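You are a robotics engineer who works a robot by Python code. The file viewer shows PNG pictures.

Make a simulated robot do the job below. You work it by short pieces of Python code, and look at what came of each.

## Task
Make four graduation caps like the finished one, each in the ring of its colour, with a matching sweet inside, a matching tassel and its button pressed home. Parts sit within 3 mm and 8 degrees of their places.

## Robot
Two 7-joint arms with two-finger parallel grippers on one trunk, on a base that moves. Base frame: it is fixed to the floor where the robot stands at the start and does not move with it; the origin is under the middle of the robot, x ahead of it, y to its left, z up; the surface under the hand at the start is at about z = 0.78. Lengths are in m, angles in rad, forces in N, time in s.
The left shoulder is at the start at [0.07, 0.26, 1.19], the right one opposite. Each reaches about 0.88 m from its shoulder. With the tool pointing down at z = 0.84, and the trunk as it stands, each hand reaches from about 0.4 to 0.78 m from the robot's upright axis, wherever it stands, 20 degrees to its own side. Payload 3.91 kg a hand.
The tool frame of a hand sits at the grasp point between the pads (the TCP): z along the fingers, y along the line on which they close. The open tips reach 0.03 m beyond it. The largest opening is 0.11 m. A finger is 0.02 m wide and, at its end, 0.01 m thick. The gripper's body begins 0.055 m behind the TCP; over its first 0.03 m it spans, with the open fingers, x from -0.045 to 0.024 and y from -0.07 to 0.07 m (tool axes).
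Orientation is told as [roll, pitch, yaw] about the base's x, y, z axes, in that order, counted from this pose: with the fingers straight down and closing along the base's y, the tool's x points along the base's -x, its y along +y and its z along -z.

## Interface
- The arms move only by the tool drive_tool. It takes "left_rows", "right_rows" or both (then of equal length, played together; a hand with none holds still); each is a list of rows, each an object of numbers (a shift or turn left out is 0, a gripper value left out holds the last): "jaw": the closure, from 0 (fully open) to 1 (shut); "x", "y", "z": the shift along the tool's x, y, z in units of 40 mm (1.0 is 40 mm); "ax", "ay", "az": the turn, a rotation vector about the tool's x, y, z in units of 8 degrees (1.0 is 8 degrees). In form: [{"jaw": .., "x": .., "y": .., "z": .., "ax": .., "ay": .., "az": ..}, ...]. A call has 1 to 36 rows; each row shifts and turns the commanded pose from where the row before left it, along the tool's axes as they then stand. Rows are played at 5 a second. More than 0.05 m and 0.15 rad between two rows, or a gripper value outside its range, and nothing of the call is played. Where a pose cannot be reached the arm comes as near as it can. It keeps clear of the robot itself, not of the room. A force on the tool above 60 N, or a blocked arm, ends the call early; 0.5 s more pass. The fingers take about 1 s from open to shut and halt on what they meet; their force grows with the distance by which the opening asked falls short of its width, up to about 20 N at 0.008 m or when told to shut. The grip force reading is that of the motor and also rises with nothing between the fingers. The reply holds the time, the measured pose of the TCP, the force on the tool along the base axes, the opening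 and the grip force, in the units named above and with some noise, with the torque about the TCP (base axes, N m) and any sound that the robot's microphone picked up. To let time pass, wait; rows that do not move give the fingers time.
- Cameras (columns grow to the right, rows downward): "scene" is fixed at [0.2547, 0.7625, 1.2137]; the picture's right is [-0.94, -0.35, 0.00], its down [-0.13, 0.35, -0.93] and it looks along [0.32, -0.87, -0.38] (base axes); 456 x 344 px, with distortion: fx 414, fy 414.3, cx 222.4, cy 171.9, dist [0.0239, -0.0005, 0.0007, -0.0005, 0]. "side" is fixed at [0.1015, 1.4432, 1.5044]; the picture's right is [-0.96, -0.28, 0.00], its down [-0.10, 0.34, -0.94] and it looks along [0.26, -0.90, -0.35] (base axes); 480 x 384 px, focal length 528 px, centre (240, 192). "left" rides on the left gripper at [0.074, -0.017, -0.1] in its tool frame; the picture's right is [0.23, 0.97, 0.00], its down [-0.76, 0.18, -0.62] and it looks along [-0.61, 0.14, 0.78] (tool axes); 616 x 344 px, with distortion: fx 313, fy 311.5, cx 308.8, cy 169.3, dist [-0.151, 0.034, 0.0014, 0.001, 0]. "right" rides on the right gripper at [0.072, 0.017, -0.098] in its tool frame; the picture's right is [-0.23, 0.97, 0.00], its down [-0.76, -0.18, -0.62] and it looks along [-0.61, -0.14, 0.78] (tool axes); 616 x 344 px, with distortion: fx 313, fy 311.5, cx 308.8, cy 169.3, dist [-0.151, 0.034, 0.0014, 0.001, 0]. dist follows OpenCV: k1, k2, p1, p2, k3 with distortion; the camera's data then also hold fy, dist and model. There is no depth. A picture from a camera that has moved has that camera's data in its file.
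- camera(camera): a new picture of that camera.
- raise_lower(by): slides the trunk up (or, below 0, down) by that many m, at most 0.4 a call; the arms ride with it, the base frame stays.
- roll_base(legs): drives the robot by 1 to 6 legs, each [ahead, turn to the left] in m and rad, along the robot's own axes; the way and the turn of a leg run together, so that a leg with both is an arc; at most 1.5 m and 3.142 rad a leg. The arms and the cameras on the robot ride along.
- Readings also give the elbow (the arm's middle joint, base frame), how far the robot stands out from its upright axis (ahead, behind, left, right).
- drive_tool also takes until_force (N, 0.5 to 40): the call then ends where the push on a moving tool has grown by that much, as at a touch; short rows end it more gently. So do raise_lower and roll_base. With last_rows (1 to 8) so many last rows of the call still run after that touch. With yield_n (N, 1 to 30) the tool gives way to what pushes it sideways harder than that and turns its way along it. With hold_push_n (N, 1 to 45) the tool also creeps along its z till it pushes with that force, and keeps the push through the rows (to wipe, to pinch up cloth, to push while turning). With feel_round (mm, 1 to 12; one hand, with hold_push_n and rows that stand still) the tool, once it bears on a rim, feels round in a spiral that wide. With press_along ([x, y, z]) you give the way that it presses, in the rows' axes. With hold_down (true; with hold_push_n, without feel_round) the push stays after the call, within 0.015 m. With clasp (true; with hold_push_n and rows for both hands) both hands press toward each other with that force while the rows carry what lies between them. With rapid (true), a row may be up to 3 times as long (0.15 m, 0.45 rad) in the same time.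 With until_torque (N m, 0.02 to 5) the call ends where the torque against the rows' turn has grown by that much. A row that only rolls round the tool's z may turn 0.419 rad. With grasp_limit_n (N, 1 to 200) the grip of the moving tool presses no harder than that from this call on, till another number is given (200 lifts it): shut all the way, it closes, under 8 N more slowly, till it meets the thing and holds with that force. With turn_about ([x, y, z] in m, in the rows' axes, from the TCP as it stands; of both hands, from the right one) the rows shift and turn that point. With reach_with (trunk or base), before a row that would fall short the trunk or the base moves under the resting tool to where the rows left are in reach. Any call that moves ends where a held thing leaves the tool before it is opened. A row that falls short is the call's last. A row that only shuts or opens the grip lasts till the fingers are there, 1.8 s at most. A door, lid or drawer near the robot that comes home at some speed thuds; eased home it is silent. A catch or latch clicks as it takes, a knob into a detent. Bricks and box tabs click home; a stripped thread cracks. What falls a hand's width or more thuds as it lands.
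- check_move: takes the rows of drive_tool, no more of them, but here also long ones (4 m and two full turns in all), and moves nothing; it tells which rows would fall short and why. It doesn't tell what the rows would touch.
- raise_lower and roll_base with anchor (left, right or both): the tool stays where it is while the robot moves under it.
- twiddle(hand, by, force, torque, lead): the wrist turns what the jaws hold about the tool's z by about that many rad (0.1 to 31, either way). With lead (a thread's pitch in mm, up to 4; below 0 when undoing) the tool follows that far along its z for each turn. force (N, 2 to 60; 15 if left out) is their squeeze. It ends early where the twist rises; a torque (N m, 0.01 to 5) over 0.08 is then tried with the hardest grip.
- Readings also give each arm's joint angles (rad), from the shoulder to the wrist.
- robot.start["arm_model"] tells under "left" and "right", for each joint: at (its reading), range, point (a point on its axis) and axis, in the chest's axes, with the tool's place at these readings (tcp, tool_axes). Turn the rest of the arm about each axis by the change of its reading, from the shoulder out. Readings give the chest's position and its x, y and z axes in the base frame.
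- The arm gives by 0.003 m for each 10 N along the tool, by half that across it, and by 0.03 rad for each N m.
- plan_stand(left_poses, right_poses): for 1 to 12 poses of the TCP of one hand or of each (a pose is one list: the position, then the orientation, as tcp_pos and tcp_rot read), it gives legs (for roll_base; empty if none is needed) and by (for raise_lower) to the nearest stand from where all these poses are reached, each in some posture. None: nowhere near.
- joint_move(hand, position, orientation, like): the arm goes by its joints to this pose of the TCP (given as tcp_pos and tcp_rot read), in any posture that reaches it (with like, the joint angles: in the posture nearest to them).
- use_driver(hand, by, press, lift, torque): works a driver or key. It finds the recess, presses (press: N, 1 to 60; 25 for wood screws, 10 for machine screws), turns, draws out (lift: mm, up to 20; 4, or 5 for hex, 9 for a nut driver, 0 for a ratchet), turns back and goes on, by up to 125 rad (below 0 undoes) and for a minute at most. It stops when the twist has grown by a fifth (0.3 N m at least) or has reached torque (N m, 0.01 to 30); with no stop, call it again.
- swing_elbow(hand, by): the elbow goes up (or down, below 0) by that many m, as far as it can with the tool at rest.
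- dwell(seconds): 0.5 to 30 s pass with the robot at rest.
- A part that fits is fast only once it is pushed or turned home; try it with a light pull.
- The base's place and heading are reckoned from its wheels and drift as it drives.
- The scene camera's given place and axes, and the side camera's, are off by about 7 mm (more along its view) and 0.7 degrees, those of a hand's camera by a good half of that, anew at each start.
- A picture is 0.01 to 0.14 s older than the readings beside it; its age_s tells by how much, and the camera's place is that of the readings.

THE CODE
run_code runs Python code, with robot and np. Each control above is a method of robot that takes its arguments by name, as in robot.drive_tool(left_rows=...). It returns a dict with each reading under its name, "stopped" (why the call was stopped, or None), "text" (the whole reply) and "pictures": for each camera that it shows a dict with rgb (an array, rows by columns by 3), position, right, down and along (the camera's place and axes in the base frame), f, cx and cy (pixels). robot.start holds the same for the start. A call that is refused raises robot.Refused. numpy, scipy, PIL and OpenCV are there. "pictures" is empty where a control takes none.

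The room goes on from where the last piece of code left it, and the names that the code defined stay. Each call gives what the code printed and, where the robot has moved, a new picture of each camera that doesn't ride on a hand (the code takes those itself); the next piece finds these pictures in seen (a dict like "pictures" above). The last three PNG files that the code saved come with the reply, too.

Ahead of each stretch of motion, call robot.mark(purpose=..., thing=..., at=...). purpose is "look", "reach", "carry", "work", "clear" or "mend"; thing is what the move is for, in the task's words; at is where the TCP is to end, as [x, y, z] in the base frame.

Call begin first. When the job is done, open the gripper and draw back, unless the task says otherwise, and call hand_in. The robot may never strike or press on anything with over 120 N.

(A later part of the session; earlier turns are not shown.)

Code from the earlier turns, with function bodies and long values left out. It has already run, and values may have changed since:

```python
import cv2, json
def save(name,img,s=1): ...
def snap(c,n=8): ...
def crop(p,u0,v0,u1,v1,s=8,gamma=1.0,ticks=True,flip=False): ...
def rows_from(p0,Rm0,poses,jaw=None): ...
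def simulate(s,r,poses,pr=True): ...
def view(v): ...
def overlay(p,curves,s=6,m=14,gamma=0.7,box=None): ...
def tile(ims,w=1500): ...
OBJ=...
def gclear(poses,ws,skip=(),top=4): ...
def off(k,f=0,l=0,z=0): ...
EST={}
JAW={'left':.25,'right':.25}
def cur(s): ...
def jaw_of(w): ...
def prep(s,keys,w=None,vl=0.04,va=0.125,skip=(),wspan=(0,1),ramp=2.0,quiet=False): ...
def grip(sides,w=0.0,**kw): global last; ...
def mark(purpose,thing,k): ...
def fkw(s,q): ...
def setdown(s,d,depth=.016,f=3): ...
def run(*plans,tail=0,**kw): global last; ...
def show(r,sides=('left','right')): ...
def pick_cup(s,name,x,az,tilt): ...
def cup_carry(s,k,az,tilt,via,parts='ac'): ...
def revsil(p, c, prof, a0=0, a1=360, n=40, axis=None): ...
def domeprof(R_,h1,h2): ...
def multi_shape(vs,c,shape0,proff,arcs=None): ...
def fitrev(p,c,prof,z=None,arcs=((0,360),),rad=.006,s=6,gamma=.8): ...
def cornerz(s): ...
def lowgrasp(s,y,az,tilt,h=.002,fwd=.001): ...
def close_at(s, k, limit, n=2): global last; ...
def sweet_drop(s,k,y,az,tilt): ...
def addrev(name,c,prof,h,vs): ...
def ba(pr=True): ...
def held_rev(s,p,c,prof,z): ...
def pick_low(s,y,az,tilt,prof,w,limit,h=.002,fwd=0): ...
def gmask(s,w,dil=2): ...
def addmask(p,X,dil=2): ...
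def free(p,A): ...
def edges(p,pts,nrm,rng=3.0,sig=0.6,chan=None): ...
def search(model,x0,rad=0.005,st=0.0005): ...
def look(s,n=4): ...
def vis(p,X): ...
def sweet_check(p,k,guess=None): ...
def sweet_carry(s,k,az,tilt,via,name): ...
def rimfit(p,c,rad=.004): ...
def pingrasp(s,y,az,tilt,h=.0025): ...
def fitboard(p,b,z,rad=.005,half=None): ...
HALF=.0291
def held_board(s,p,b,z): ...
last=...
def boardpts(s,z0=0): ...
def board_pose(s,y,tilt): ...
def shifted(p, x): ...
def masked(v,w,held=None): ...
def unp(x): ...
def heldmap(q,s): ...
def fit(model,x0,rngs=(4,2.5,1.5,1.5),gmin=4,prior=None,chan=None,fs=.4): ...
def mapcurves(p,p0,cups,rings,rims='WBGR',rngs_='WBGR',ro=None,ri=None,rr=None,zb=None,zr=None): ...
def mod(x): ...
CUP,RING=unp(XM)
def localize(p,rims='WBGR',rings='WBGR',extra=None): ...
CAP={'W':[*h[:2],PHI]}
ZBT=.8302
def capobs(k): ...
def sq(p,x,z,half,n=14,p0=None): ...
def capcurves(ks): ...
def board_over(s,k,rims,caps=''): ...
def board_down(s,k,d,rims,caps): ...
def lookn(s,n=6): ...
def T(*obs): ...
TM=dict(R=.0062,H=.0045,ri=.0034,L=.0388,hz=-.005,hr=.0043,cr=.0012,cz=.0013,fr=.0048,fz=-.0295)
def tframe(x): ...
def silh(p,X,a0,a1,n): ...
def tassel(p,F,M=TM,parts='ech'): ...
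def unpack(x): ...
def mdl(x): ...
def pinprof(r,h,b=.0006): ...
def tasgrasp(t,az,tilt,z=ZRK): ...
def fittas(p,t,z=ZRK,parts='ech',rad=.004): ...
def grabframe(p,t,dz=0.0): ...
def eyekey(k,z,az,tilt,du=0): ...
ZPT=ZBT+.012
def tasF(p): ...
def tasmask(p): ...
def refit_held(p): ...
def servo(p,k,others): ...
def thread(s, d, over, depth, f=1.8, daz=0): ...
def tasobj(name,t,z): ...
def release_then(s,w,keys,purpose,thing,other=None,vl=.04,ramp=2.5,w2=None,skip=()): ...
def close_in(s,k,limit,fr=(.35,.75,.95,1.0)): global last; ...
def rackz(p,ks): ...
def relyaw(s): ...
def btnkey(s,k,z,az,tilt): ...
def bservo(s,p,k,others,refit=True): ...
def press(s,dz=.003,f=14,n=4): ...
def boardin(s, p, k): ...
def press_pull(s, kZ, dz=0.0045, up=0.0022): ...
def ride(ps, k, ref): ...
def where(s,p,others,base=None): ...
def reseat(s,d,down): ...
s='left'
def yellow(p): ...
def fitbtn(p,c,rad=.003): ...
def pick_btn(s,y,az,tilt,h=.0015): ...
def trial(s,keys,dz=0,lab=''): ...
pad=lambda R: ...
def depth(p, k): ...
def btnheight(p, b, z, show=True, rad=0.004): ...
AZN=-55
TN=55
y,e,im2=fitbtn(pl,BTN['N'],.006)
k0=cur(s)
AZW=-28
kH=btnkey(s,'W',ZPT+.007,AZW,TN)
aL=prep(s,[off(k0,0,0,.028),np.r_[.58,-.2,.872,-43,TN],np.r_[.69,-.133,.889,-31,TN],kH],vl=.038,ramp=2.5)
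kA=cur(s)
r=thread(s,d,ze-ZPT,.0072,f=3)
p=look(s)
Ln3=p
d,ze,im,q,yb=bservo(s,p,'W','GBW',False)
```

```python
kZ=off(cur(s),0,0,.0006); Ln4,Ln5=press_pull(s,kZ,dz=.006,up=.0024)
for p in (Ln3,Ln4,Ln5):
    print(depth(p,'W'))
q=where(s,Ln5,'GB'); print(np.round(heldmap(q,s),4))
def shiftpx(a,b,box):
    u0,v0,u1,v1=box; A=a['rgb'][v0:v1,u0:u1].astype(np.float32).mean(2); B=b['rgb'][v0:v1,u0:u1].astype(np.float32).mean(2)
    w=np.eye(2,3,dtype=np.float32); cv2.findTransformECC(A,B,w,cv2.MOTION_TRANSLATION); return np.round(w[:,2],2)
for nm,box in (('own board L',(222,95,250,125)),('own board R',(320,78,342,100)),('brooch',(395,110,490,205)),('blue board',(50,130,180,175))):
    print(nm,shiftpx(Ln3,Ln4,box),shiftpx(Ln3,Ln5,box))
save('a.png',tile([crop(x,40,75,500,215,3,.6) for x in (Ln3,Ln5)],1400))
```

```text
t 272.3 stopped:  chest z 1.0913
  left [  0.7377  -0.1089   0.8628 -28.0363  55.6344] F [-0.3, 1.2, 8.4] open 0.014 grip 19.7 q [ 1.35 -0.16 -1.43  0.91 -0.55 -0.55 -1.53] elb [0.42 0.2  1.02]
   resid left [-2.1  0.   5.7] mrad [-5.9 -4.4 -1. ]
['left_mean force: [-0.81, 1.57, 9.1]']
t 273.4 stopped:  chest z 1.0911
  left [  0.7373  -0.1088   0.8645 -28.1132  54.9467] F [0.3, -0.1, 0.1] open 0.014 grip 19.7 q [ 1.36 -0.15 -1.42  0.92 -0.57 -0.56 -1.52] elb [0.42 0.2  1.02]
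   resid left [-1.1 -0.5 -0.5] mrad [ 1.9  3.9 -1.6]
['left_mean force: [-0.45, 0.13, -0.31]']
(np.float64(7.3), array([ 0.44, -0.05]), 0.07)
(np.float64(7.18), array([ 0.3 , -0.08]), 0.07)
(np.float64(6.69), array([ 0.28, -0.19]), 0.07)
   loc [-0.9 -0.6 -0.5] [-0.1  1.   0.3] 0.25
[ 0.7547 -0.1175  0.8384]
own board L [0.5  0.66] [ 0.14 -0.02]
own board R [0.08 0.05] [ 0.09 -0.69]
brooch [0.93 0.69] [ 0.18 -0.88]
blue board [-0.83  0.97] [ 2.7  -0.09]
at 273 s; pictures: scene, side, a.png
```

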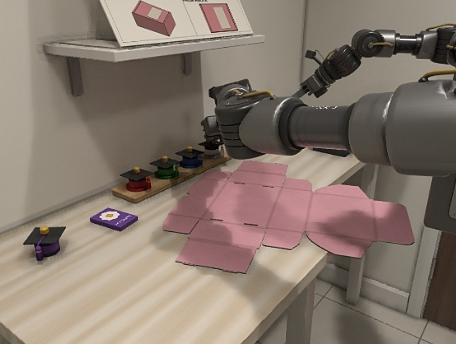

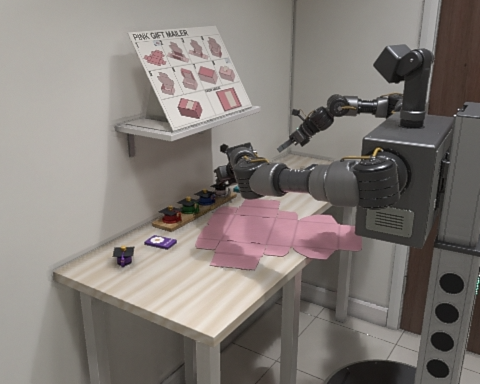

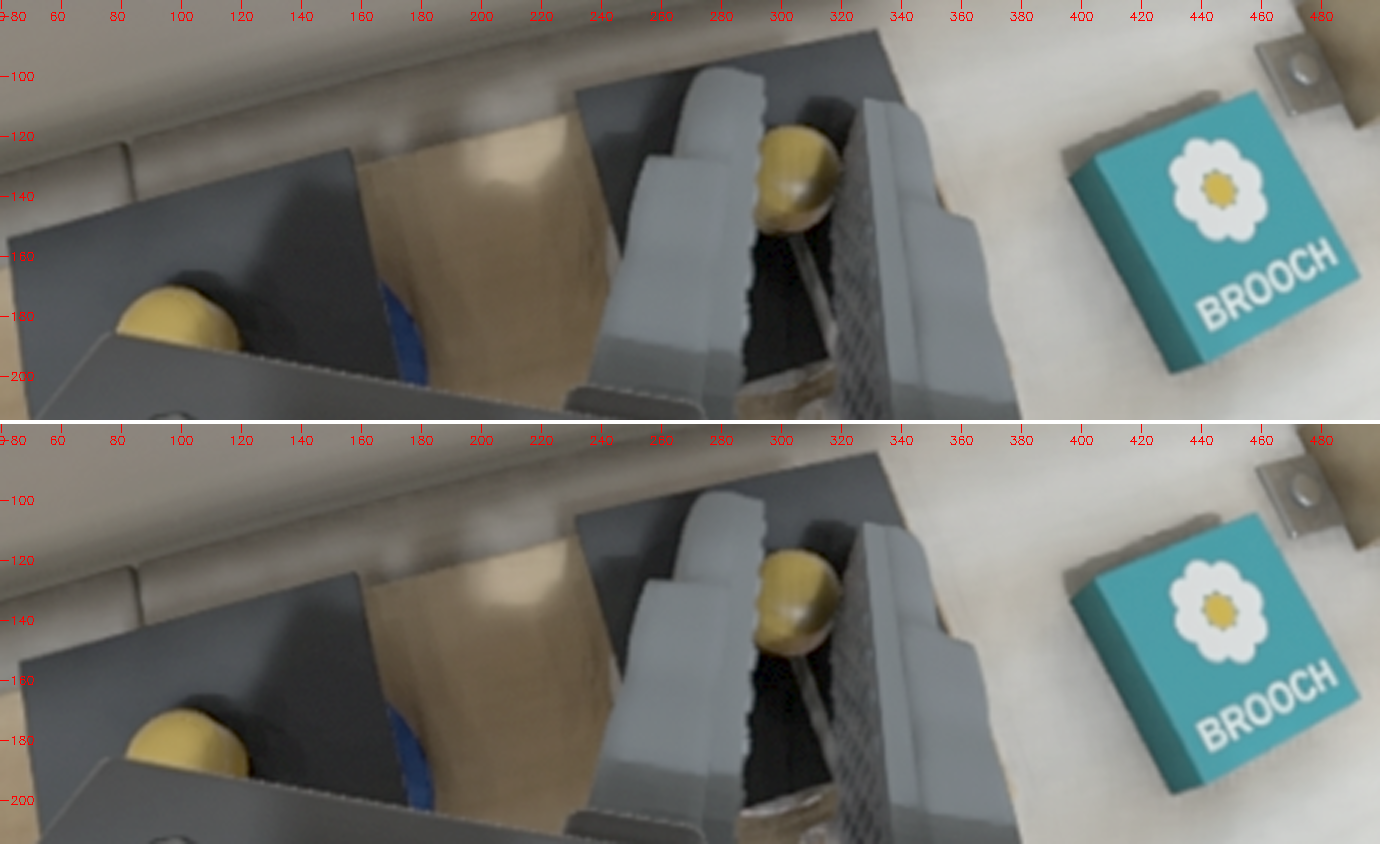

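```python
r=reseat(s,(.0010,.0004),.0033)
p=look(s); Ln6=p; q=where(s,p,'GB'); print(np.round(heldmap(q,s),4), np.round(fitboard(q,CAP['W'],ZBT,.003)[0],4))
for nm,box in (('brooch',(395,110,490,205)),('blue board',(50,130,180,175))): print(nm,shiftpx(Ln3,Ln6,box))
```

```text
t 274.5 stopped:  chest z 1.0912
  left [  0.7371  -0.1065   0.8635 -28.0254  55.2334] F [-0.3, -0.4, 2.6] open 0.014 grip 20.1 q [ 1.36 -0.15 -1.43  0.92 -0.56 -0.56 -1.52] elb [0.42 0.2  1.02]
   resid left [-1.1  1.   1.4] mrad [-2.  -0.2 -0.1]
['left_mean force: [0.27, -0.86, 1.68]']
   loc [-0.5 -0.4 -0.1] [ 0.3  0.5 -0.3] 0.16
[ 0.7558 -0.1167  0.8358] [ 0.7557 -0.1167 -1.5118]
brooch [ 2.55 -0.53]
blue board [ 2.36 -0.04]
at 275 s; pictures: scene, side
```

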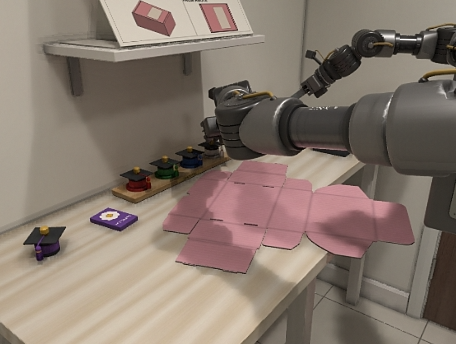

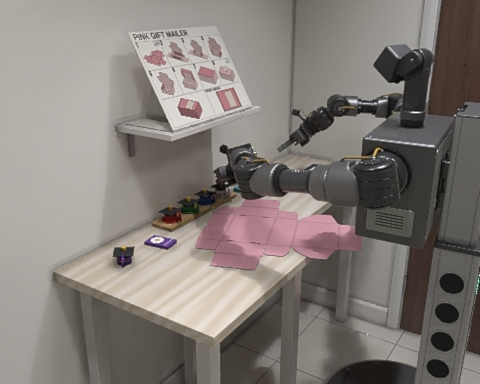

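```python
mark('clear','gold button',cur(s)); grip([s],w=.027)
CAP['W']=[.7557,-.1167,-1.5]; OBJ['btnW']=('c',.7557,-.1167,.0075,ZBT+.017)
p=look(s); Ln7=p
kl=cur(s); kE=np.r_[.625,.03,.905,-10,61]
aL=prep(s,[off(kl,-.005,0,.018),off(kl,-.05,.005,.028),kE],w=.10,wspan=(.4,1),vl=.035,ramp=2.5); print(np.round(aL['ps'],3))
n=len(aL['ps']); aR=dict(s='right',ps=np.array([cur('right')]*n),jw=np.linspace(JAW['right'],jaw_of(.10),n))
print(gclear([cur('right')],.10))
mark('clear','graduation caps',kE)
r=run(aL,aR); p=lookn(s,3); LE=p
save('a.png',p['rgb'],2.4); save('b.png',crop(Ln7,215,70,400,215,5,.6))
```

```text
t 275.3 stopped:  chest z 1.0911
  left [  0.7385  -0.1074   0.8628 -27.9312  55.2332] F [0.1, 0.4, 0.7] open 0.0279 grip 0.0 q [ 1.36 -0.15 -1.43  0.92 -0.56 -0.56 -1.53] elb [0.42 0.2  1.02]
left 9 rows; arm ('shelf', 0.046) hand [('f:btnW', 5.6), ('f:cpinW', 9.7), ('f:capW', 13.4), ('f:cupW', 16.1)]
[[  0.738  -0.107   0.869 -27.995  55.157]
 [  0.731  -0.102   0.883 -27.995  55.157]
 [  0.706  -0.086   0.889 -27.995  55.157]
 [  0.684  -0.066   0.893 -27.2    55.416]
 [  0.667  -0.042   0.897 -23.79   56.523]
 [  0.651  -0.017   0.9   -19.198  58.014]
 [  0.636   0.009   0.903 -14.14   59.656]
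 [  0.628   0.025   0.905 -11.035  60.664]
 [  0.625   0.03    0.905 -10.     61.   ]]
[('b:box', 76.3), ('b:boxcard', 84.3), ('f:box', 100.9), ('f:rack', 102.5)]
t 277.5 stopped:  chest z 1.0924
  left [  0.6249   0.0294   0.9051 -10.4621  61.0201] F [0.6, -1.0, 0.3] open 0.1006 grip 0.1 q [ 1.2   0.15 -1.13  1.76 -1.26 -1.27 -0.83] elb [0.41 0.32 0.97]
  right [ 0.6568 -0.4402  0.929  11.8451 49.848 ] F [-0.4, 0.1, -0.3] open 0.1003 grip 0.0 q [ 1.64  1.28 -1.61  1.77 -0.75 -0.25 -1.32] elb [ 0.25 -0.6   1.1 ]
   resid left [-0.6  0.1  0.6] mrad [-0.3 -0.4 -6.6]
   resid right [ 0.4  0.6 -0.3] mrad [4.3 2.6 1.1]
at 278 s; pictures: scene, side, a.png, b.png
```

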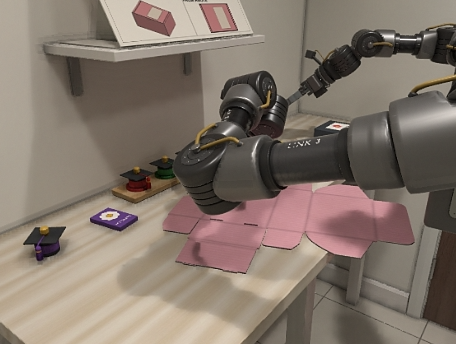

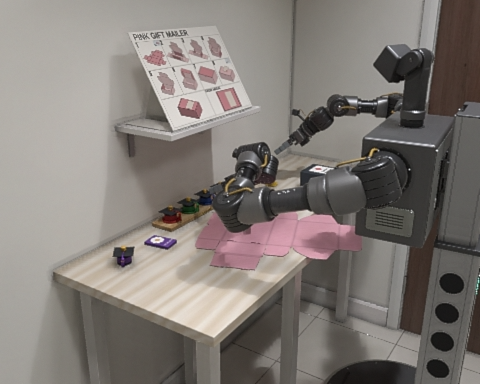

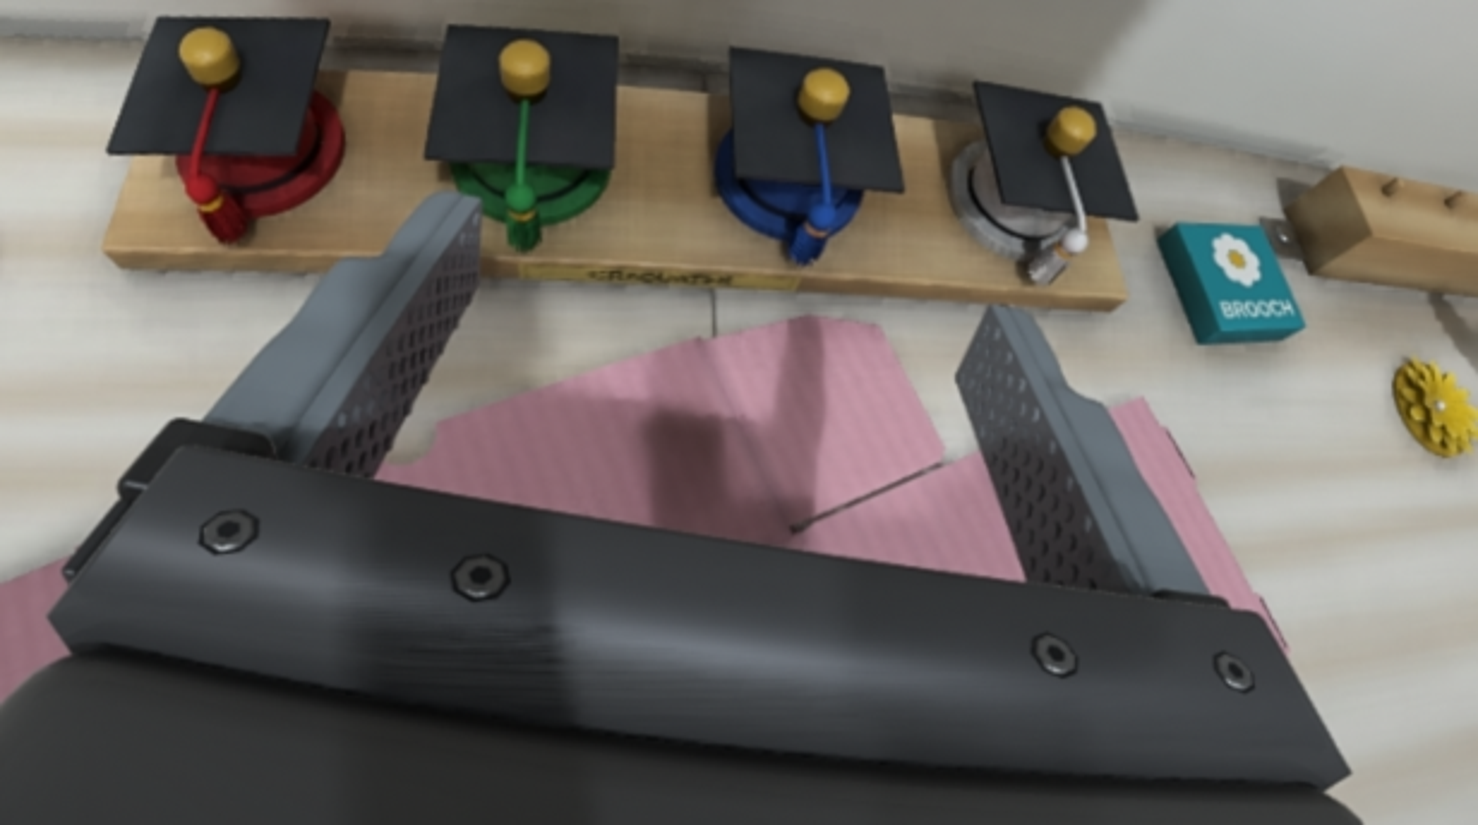

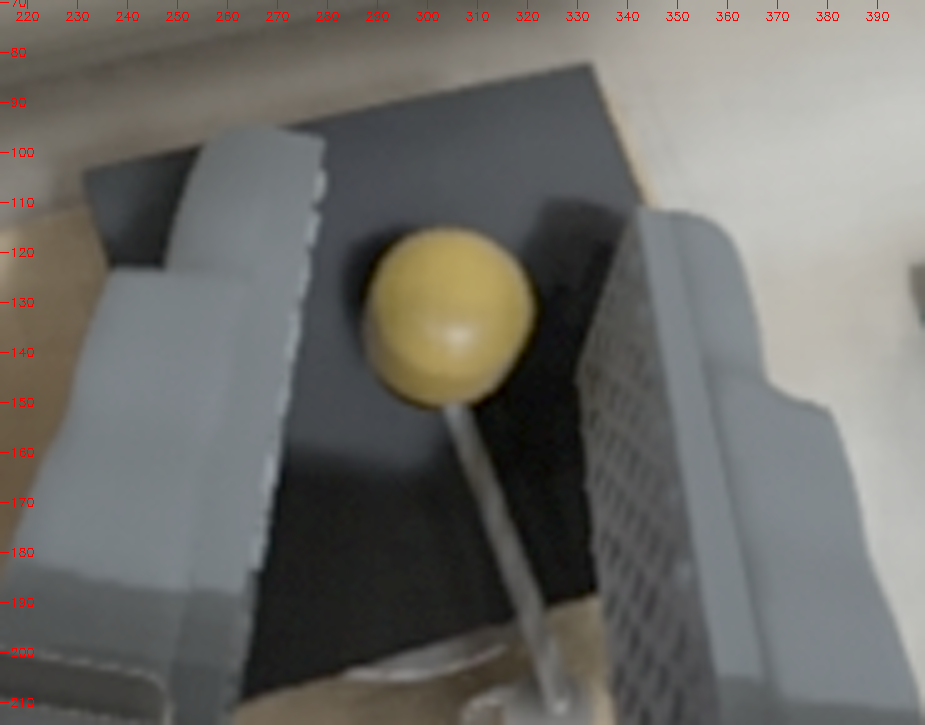

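```python
q,cv=localize(LE,rims='',extra=capcurves('RGBW'))
ims=[]
for k in 'RGBW':
    im,yb=btnheight(q,CAP[k],ZBT,rad=.002)
    m=lambda x:tassel(q,tframe([x[0],x[1],ZBT,x[2]*20,0,0]),TM,'ch')
    x,e=fit(m,[yb[0],yb[1],np.radians(yb[2])/20],rngs=(2,1.5,1.2),gmin=2,prior=lambda x:(x[:2]-yb[:2])/.0005)
    print('  ',k,'board off ring mm',np.round(1000*(yb[:2]-RING[k]),1),'tassel yaw to board %.1f'%(np.degrees(x[2]*20)-yb[2]),'eye off mm',np.round(1000*(x[:2]-yb[:2]),1),round(e,2))
    ims.append(overlay(q,[c[1][0] for c in m(x)]+[c[1][0] for c in sq(q,yb,ZBT,HALF)],5,14,.6))
save('a.png',tile(ims,1500))
S0=view('S'); D0=view('D'); S1=snap('scene',4); D1=snap('side',4)
save('b.png',tile([crop(S0,0,90,420,300,3,.8,False),crop(S1,0,90,420,300,3,.8,False)],1300))
save('c.png',look('right')['rgb'],2)
```

```text
loc [-0.9 -0.  -0.1] [-0.2 -1.2 -4.2] 0.22
board [0.7596 0.1736 0.3989] 0.2 button underside over board 5.97 mm dr 0.16 0.12
   R board off ring mm [-0.4  1.2] tassel yaw to board 0.3 eye off mm [-0.1  0.2] 0.41
board [ 0.7587  0.0759 -0.5934] 0.15 button underside over board 5.81 mm dr 0.14 0.1
   G board off ring mm [-0.  -0.1] tassel yaw to board 1.1 eye off mm [-0.2  0.1] 0.16
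board [ 0.7578 -0.0209 -1.4651] 0.19 button underside over board 5.83 mm dr 0.16 0.22
   B board off ring mm [ 0.3 -0.5] tassel yaw to board 1.4 eye off mm [-0.2 -0.2] 0.24
board [ 0.7558 -0.1168 -1.4583] 0.16 button underside over board 6.07 mm dr 0.20 0.11
   W board off ring mm [-0.4 -0. ] tassel yaw to board 1.9 eye off mm [-0.1 -0.2] 0.24
at 278 s; pictures: a.png, b.png, c.png
```

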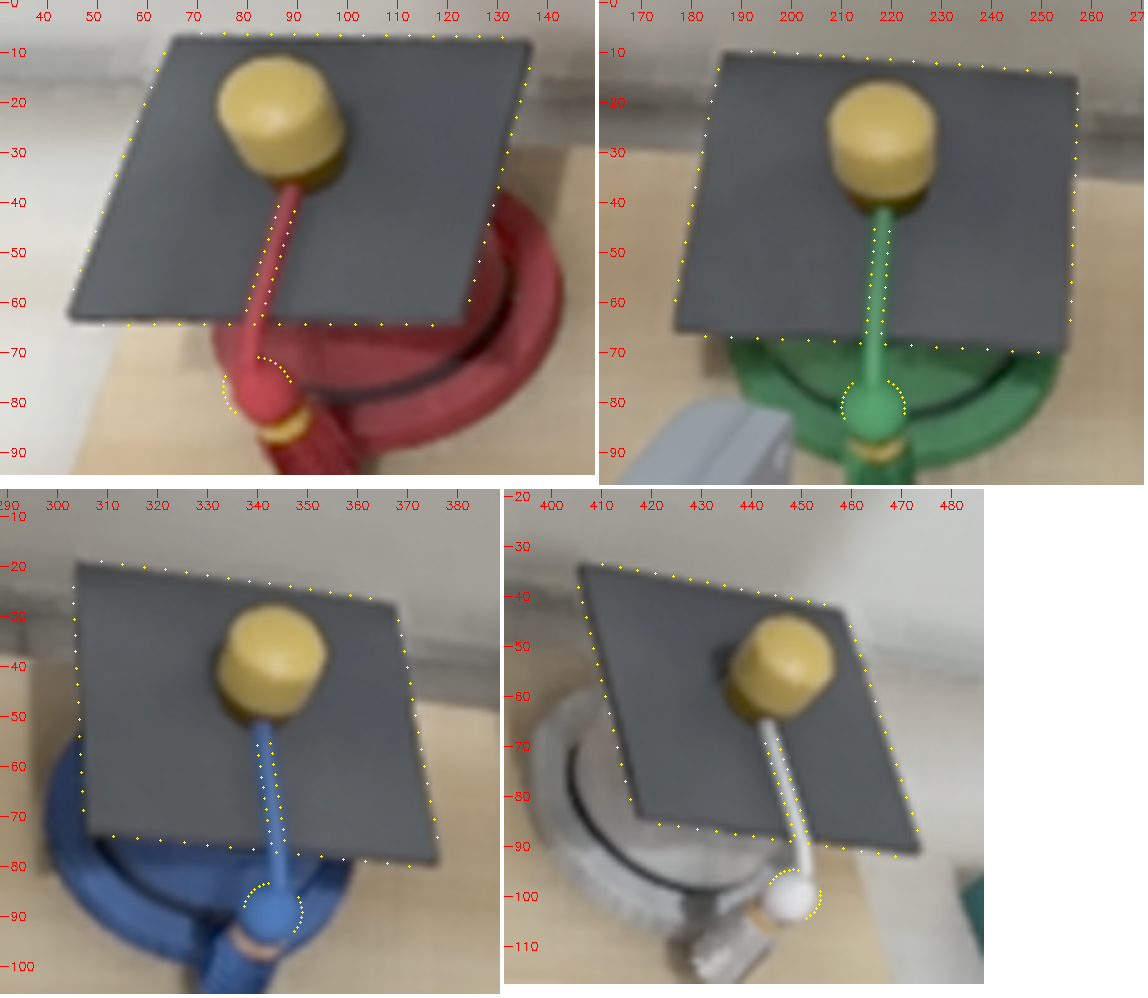

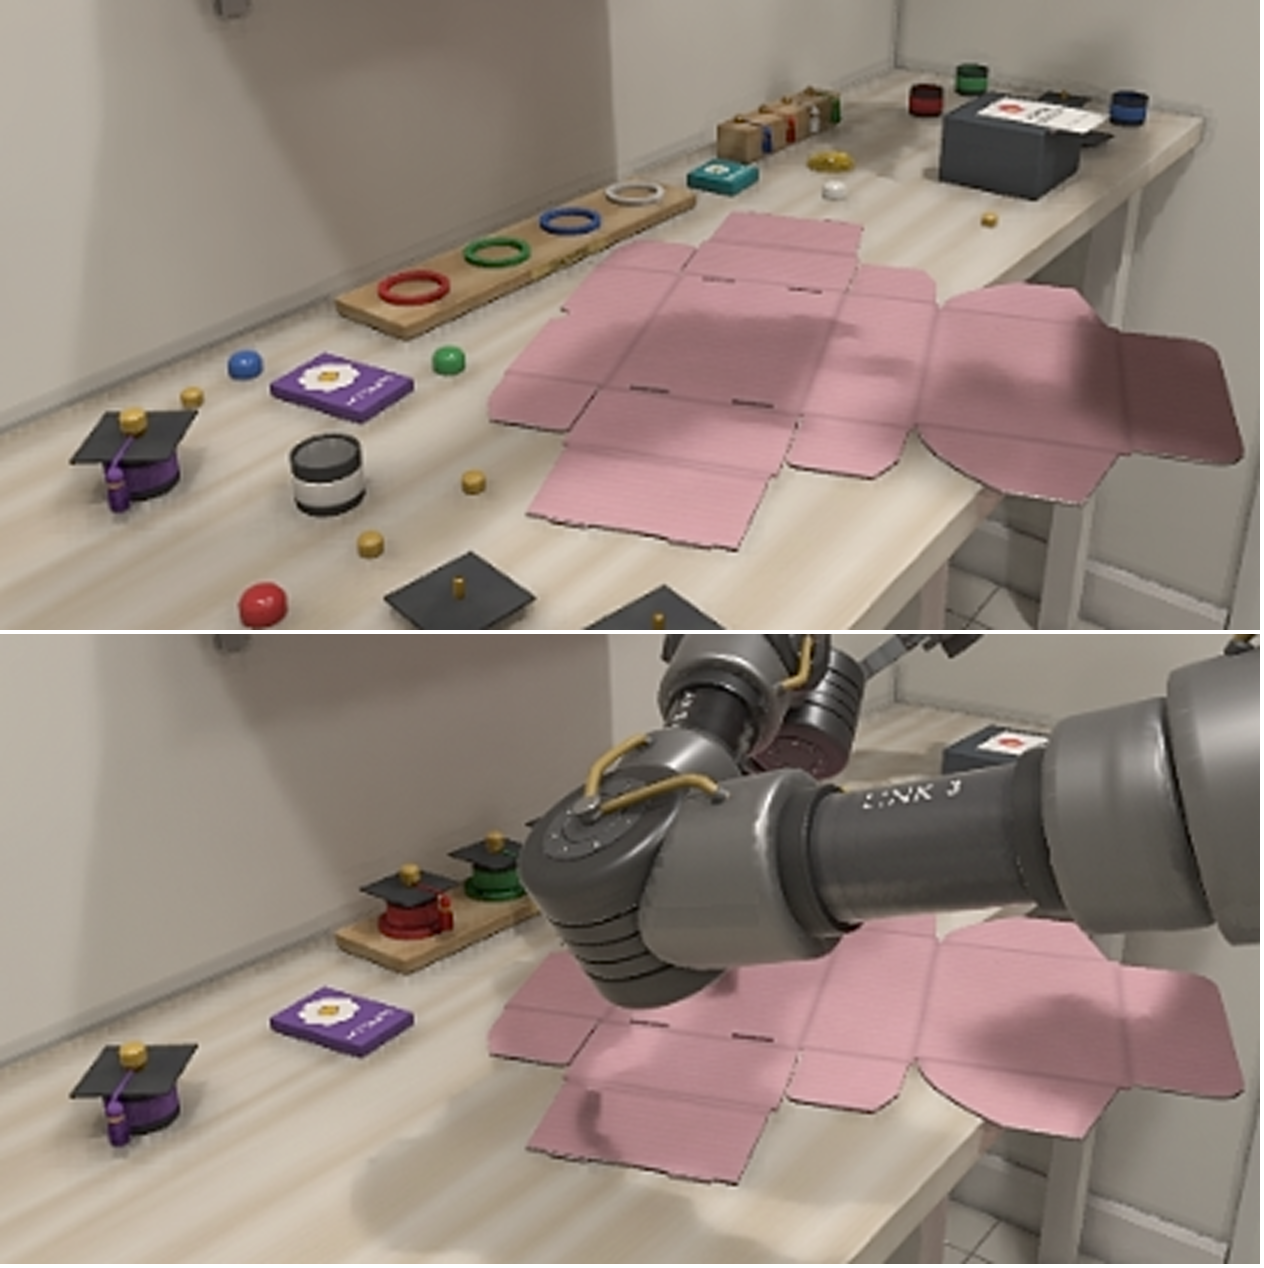

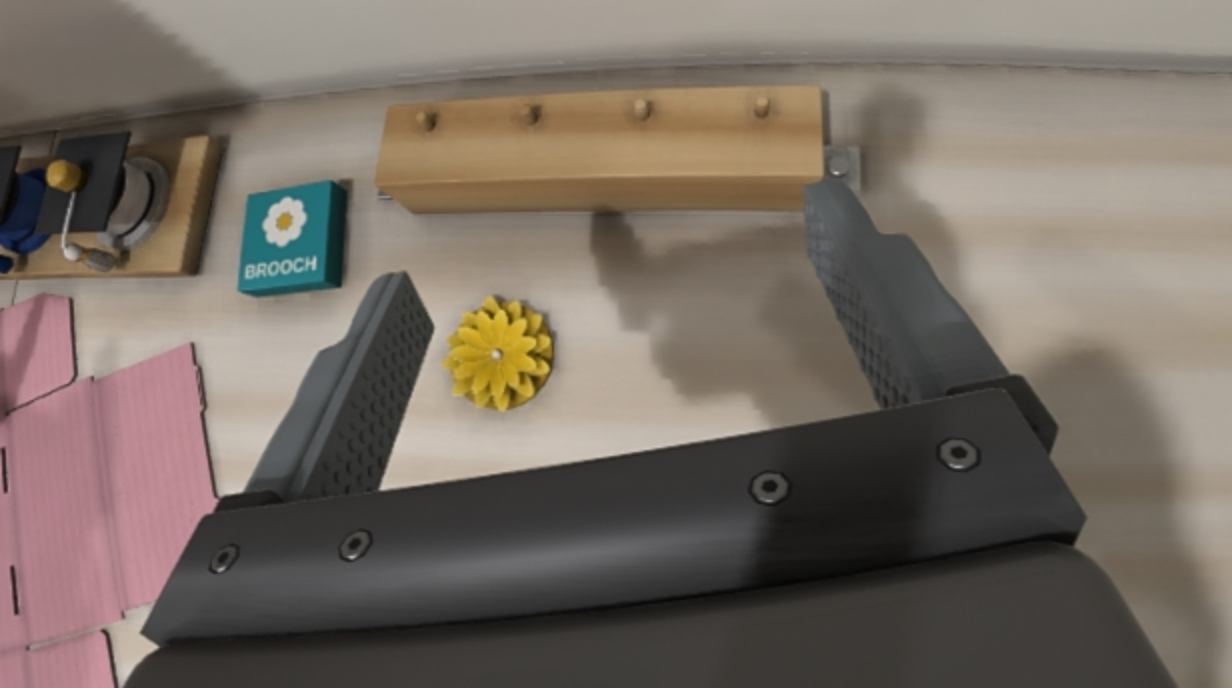

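Request:
hand_in()

```text
Handed in.
```

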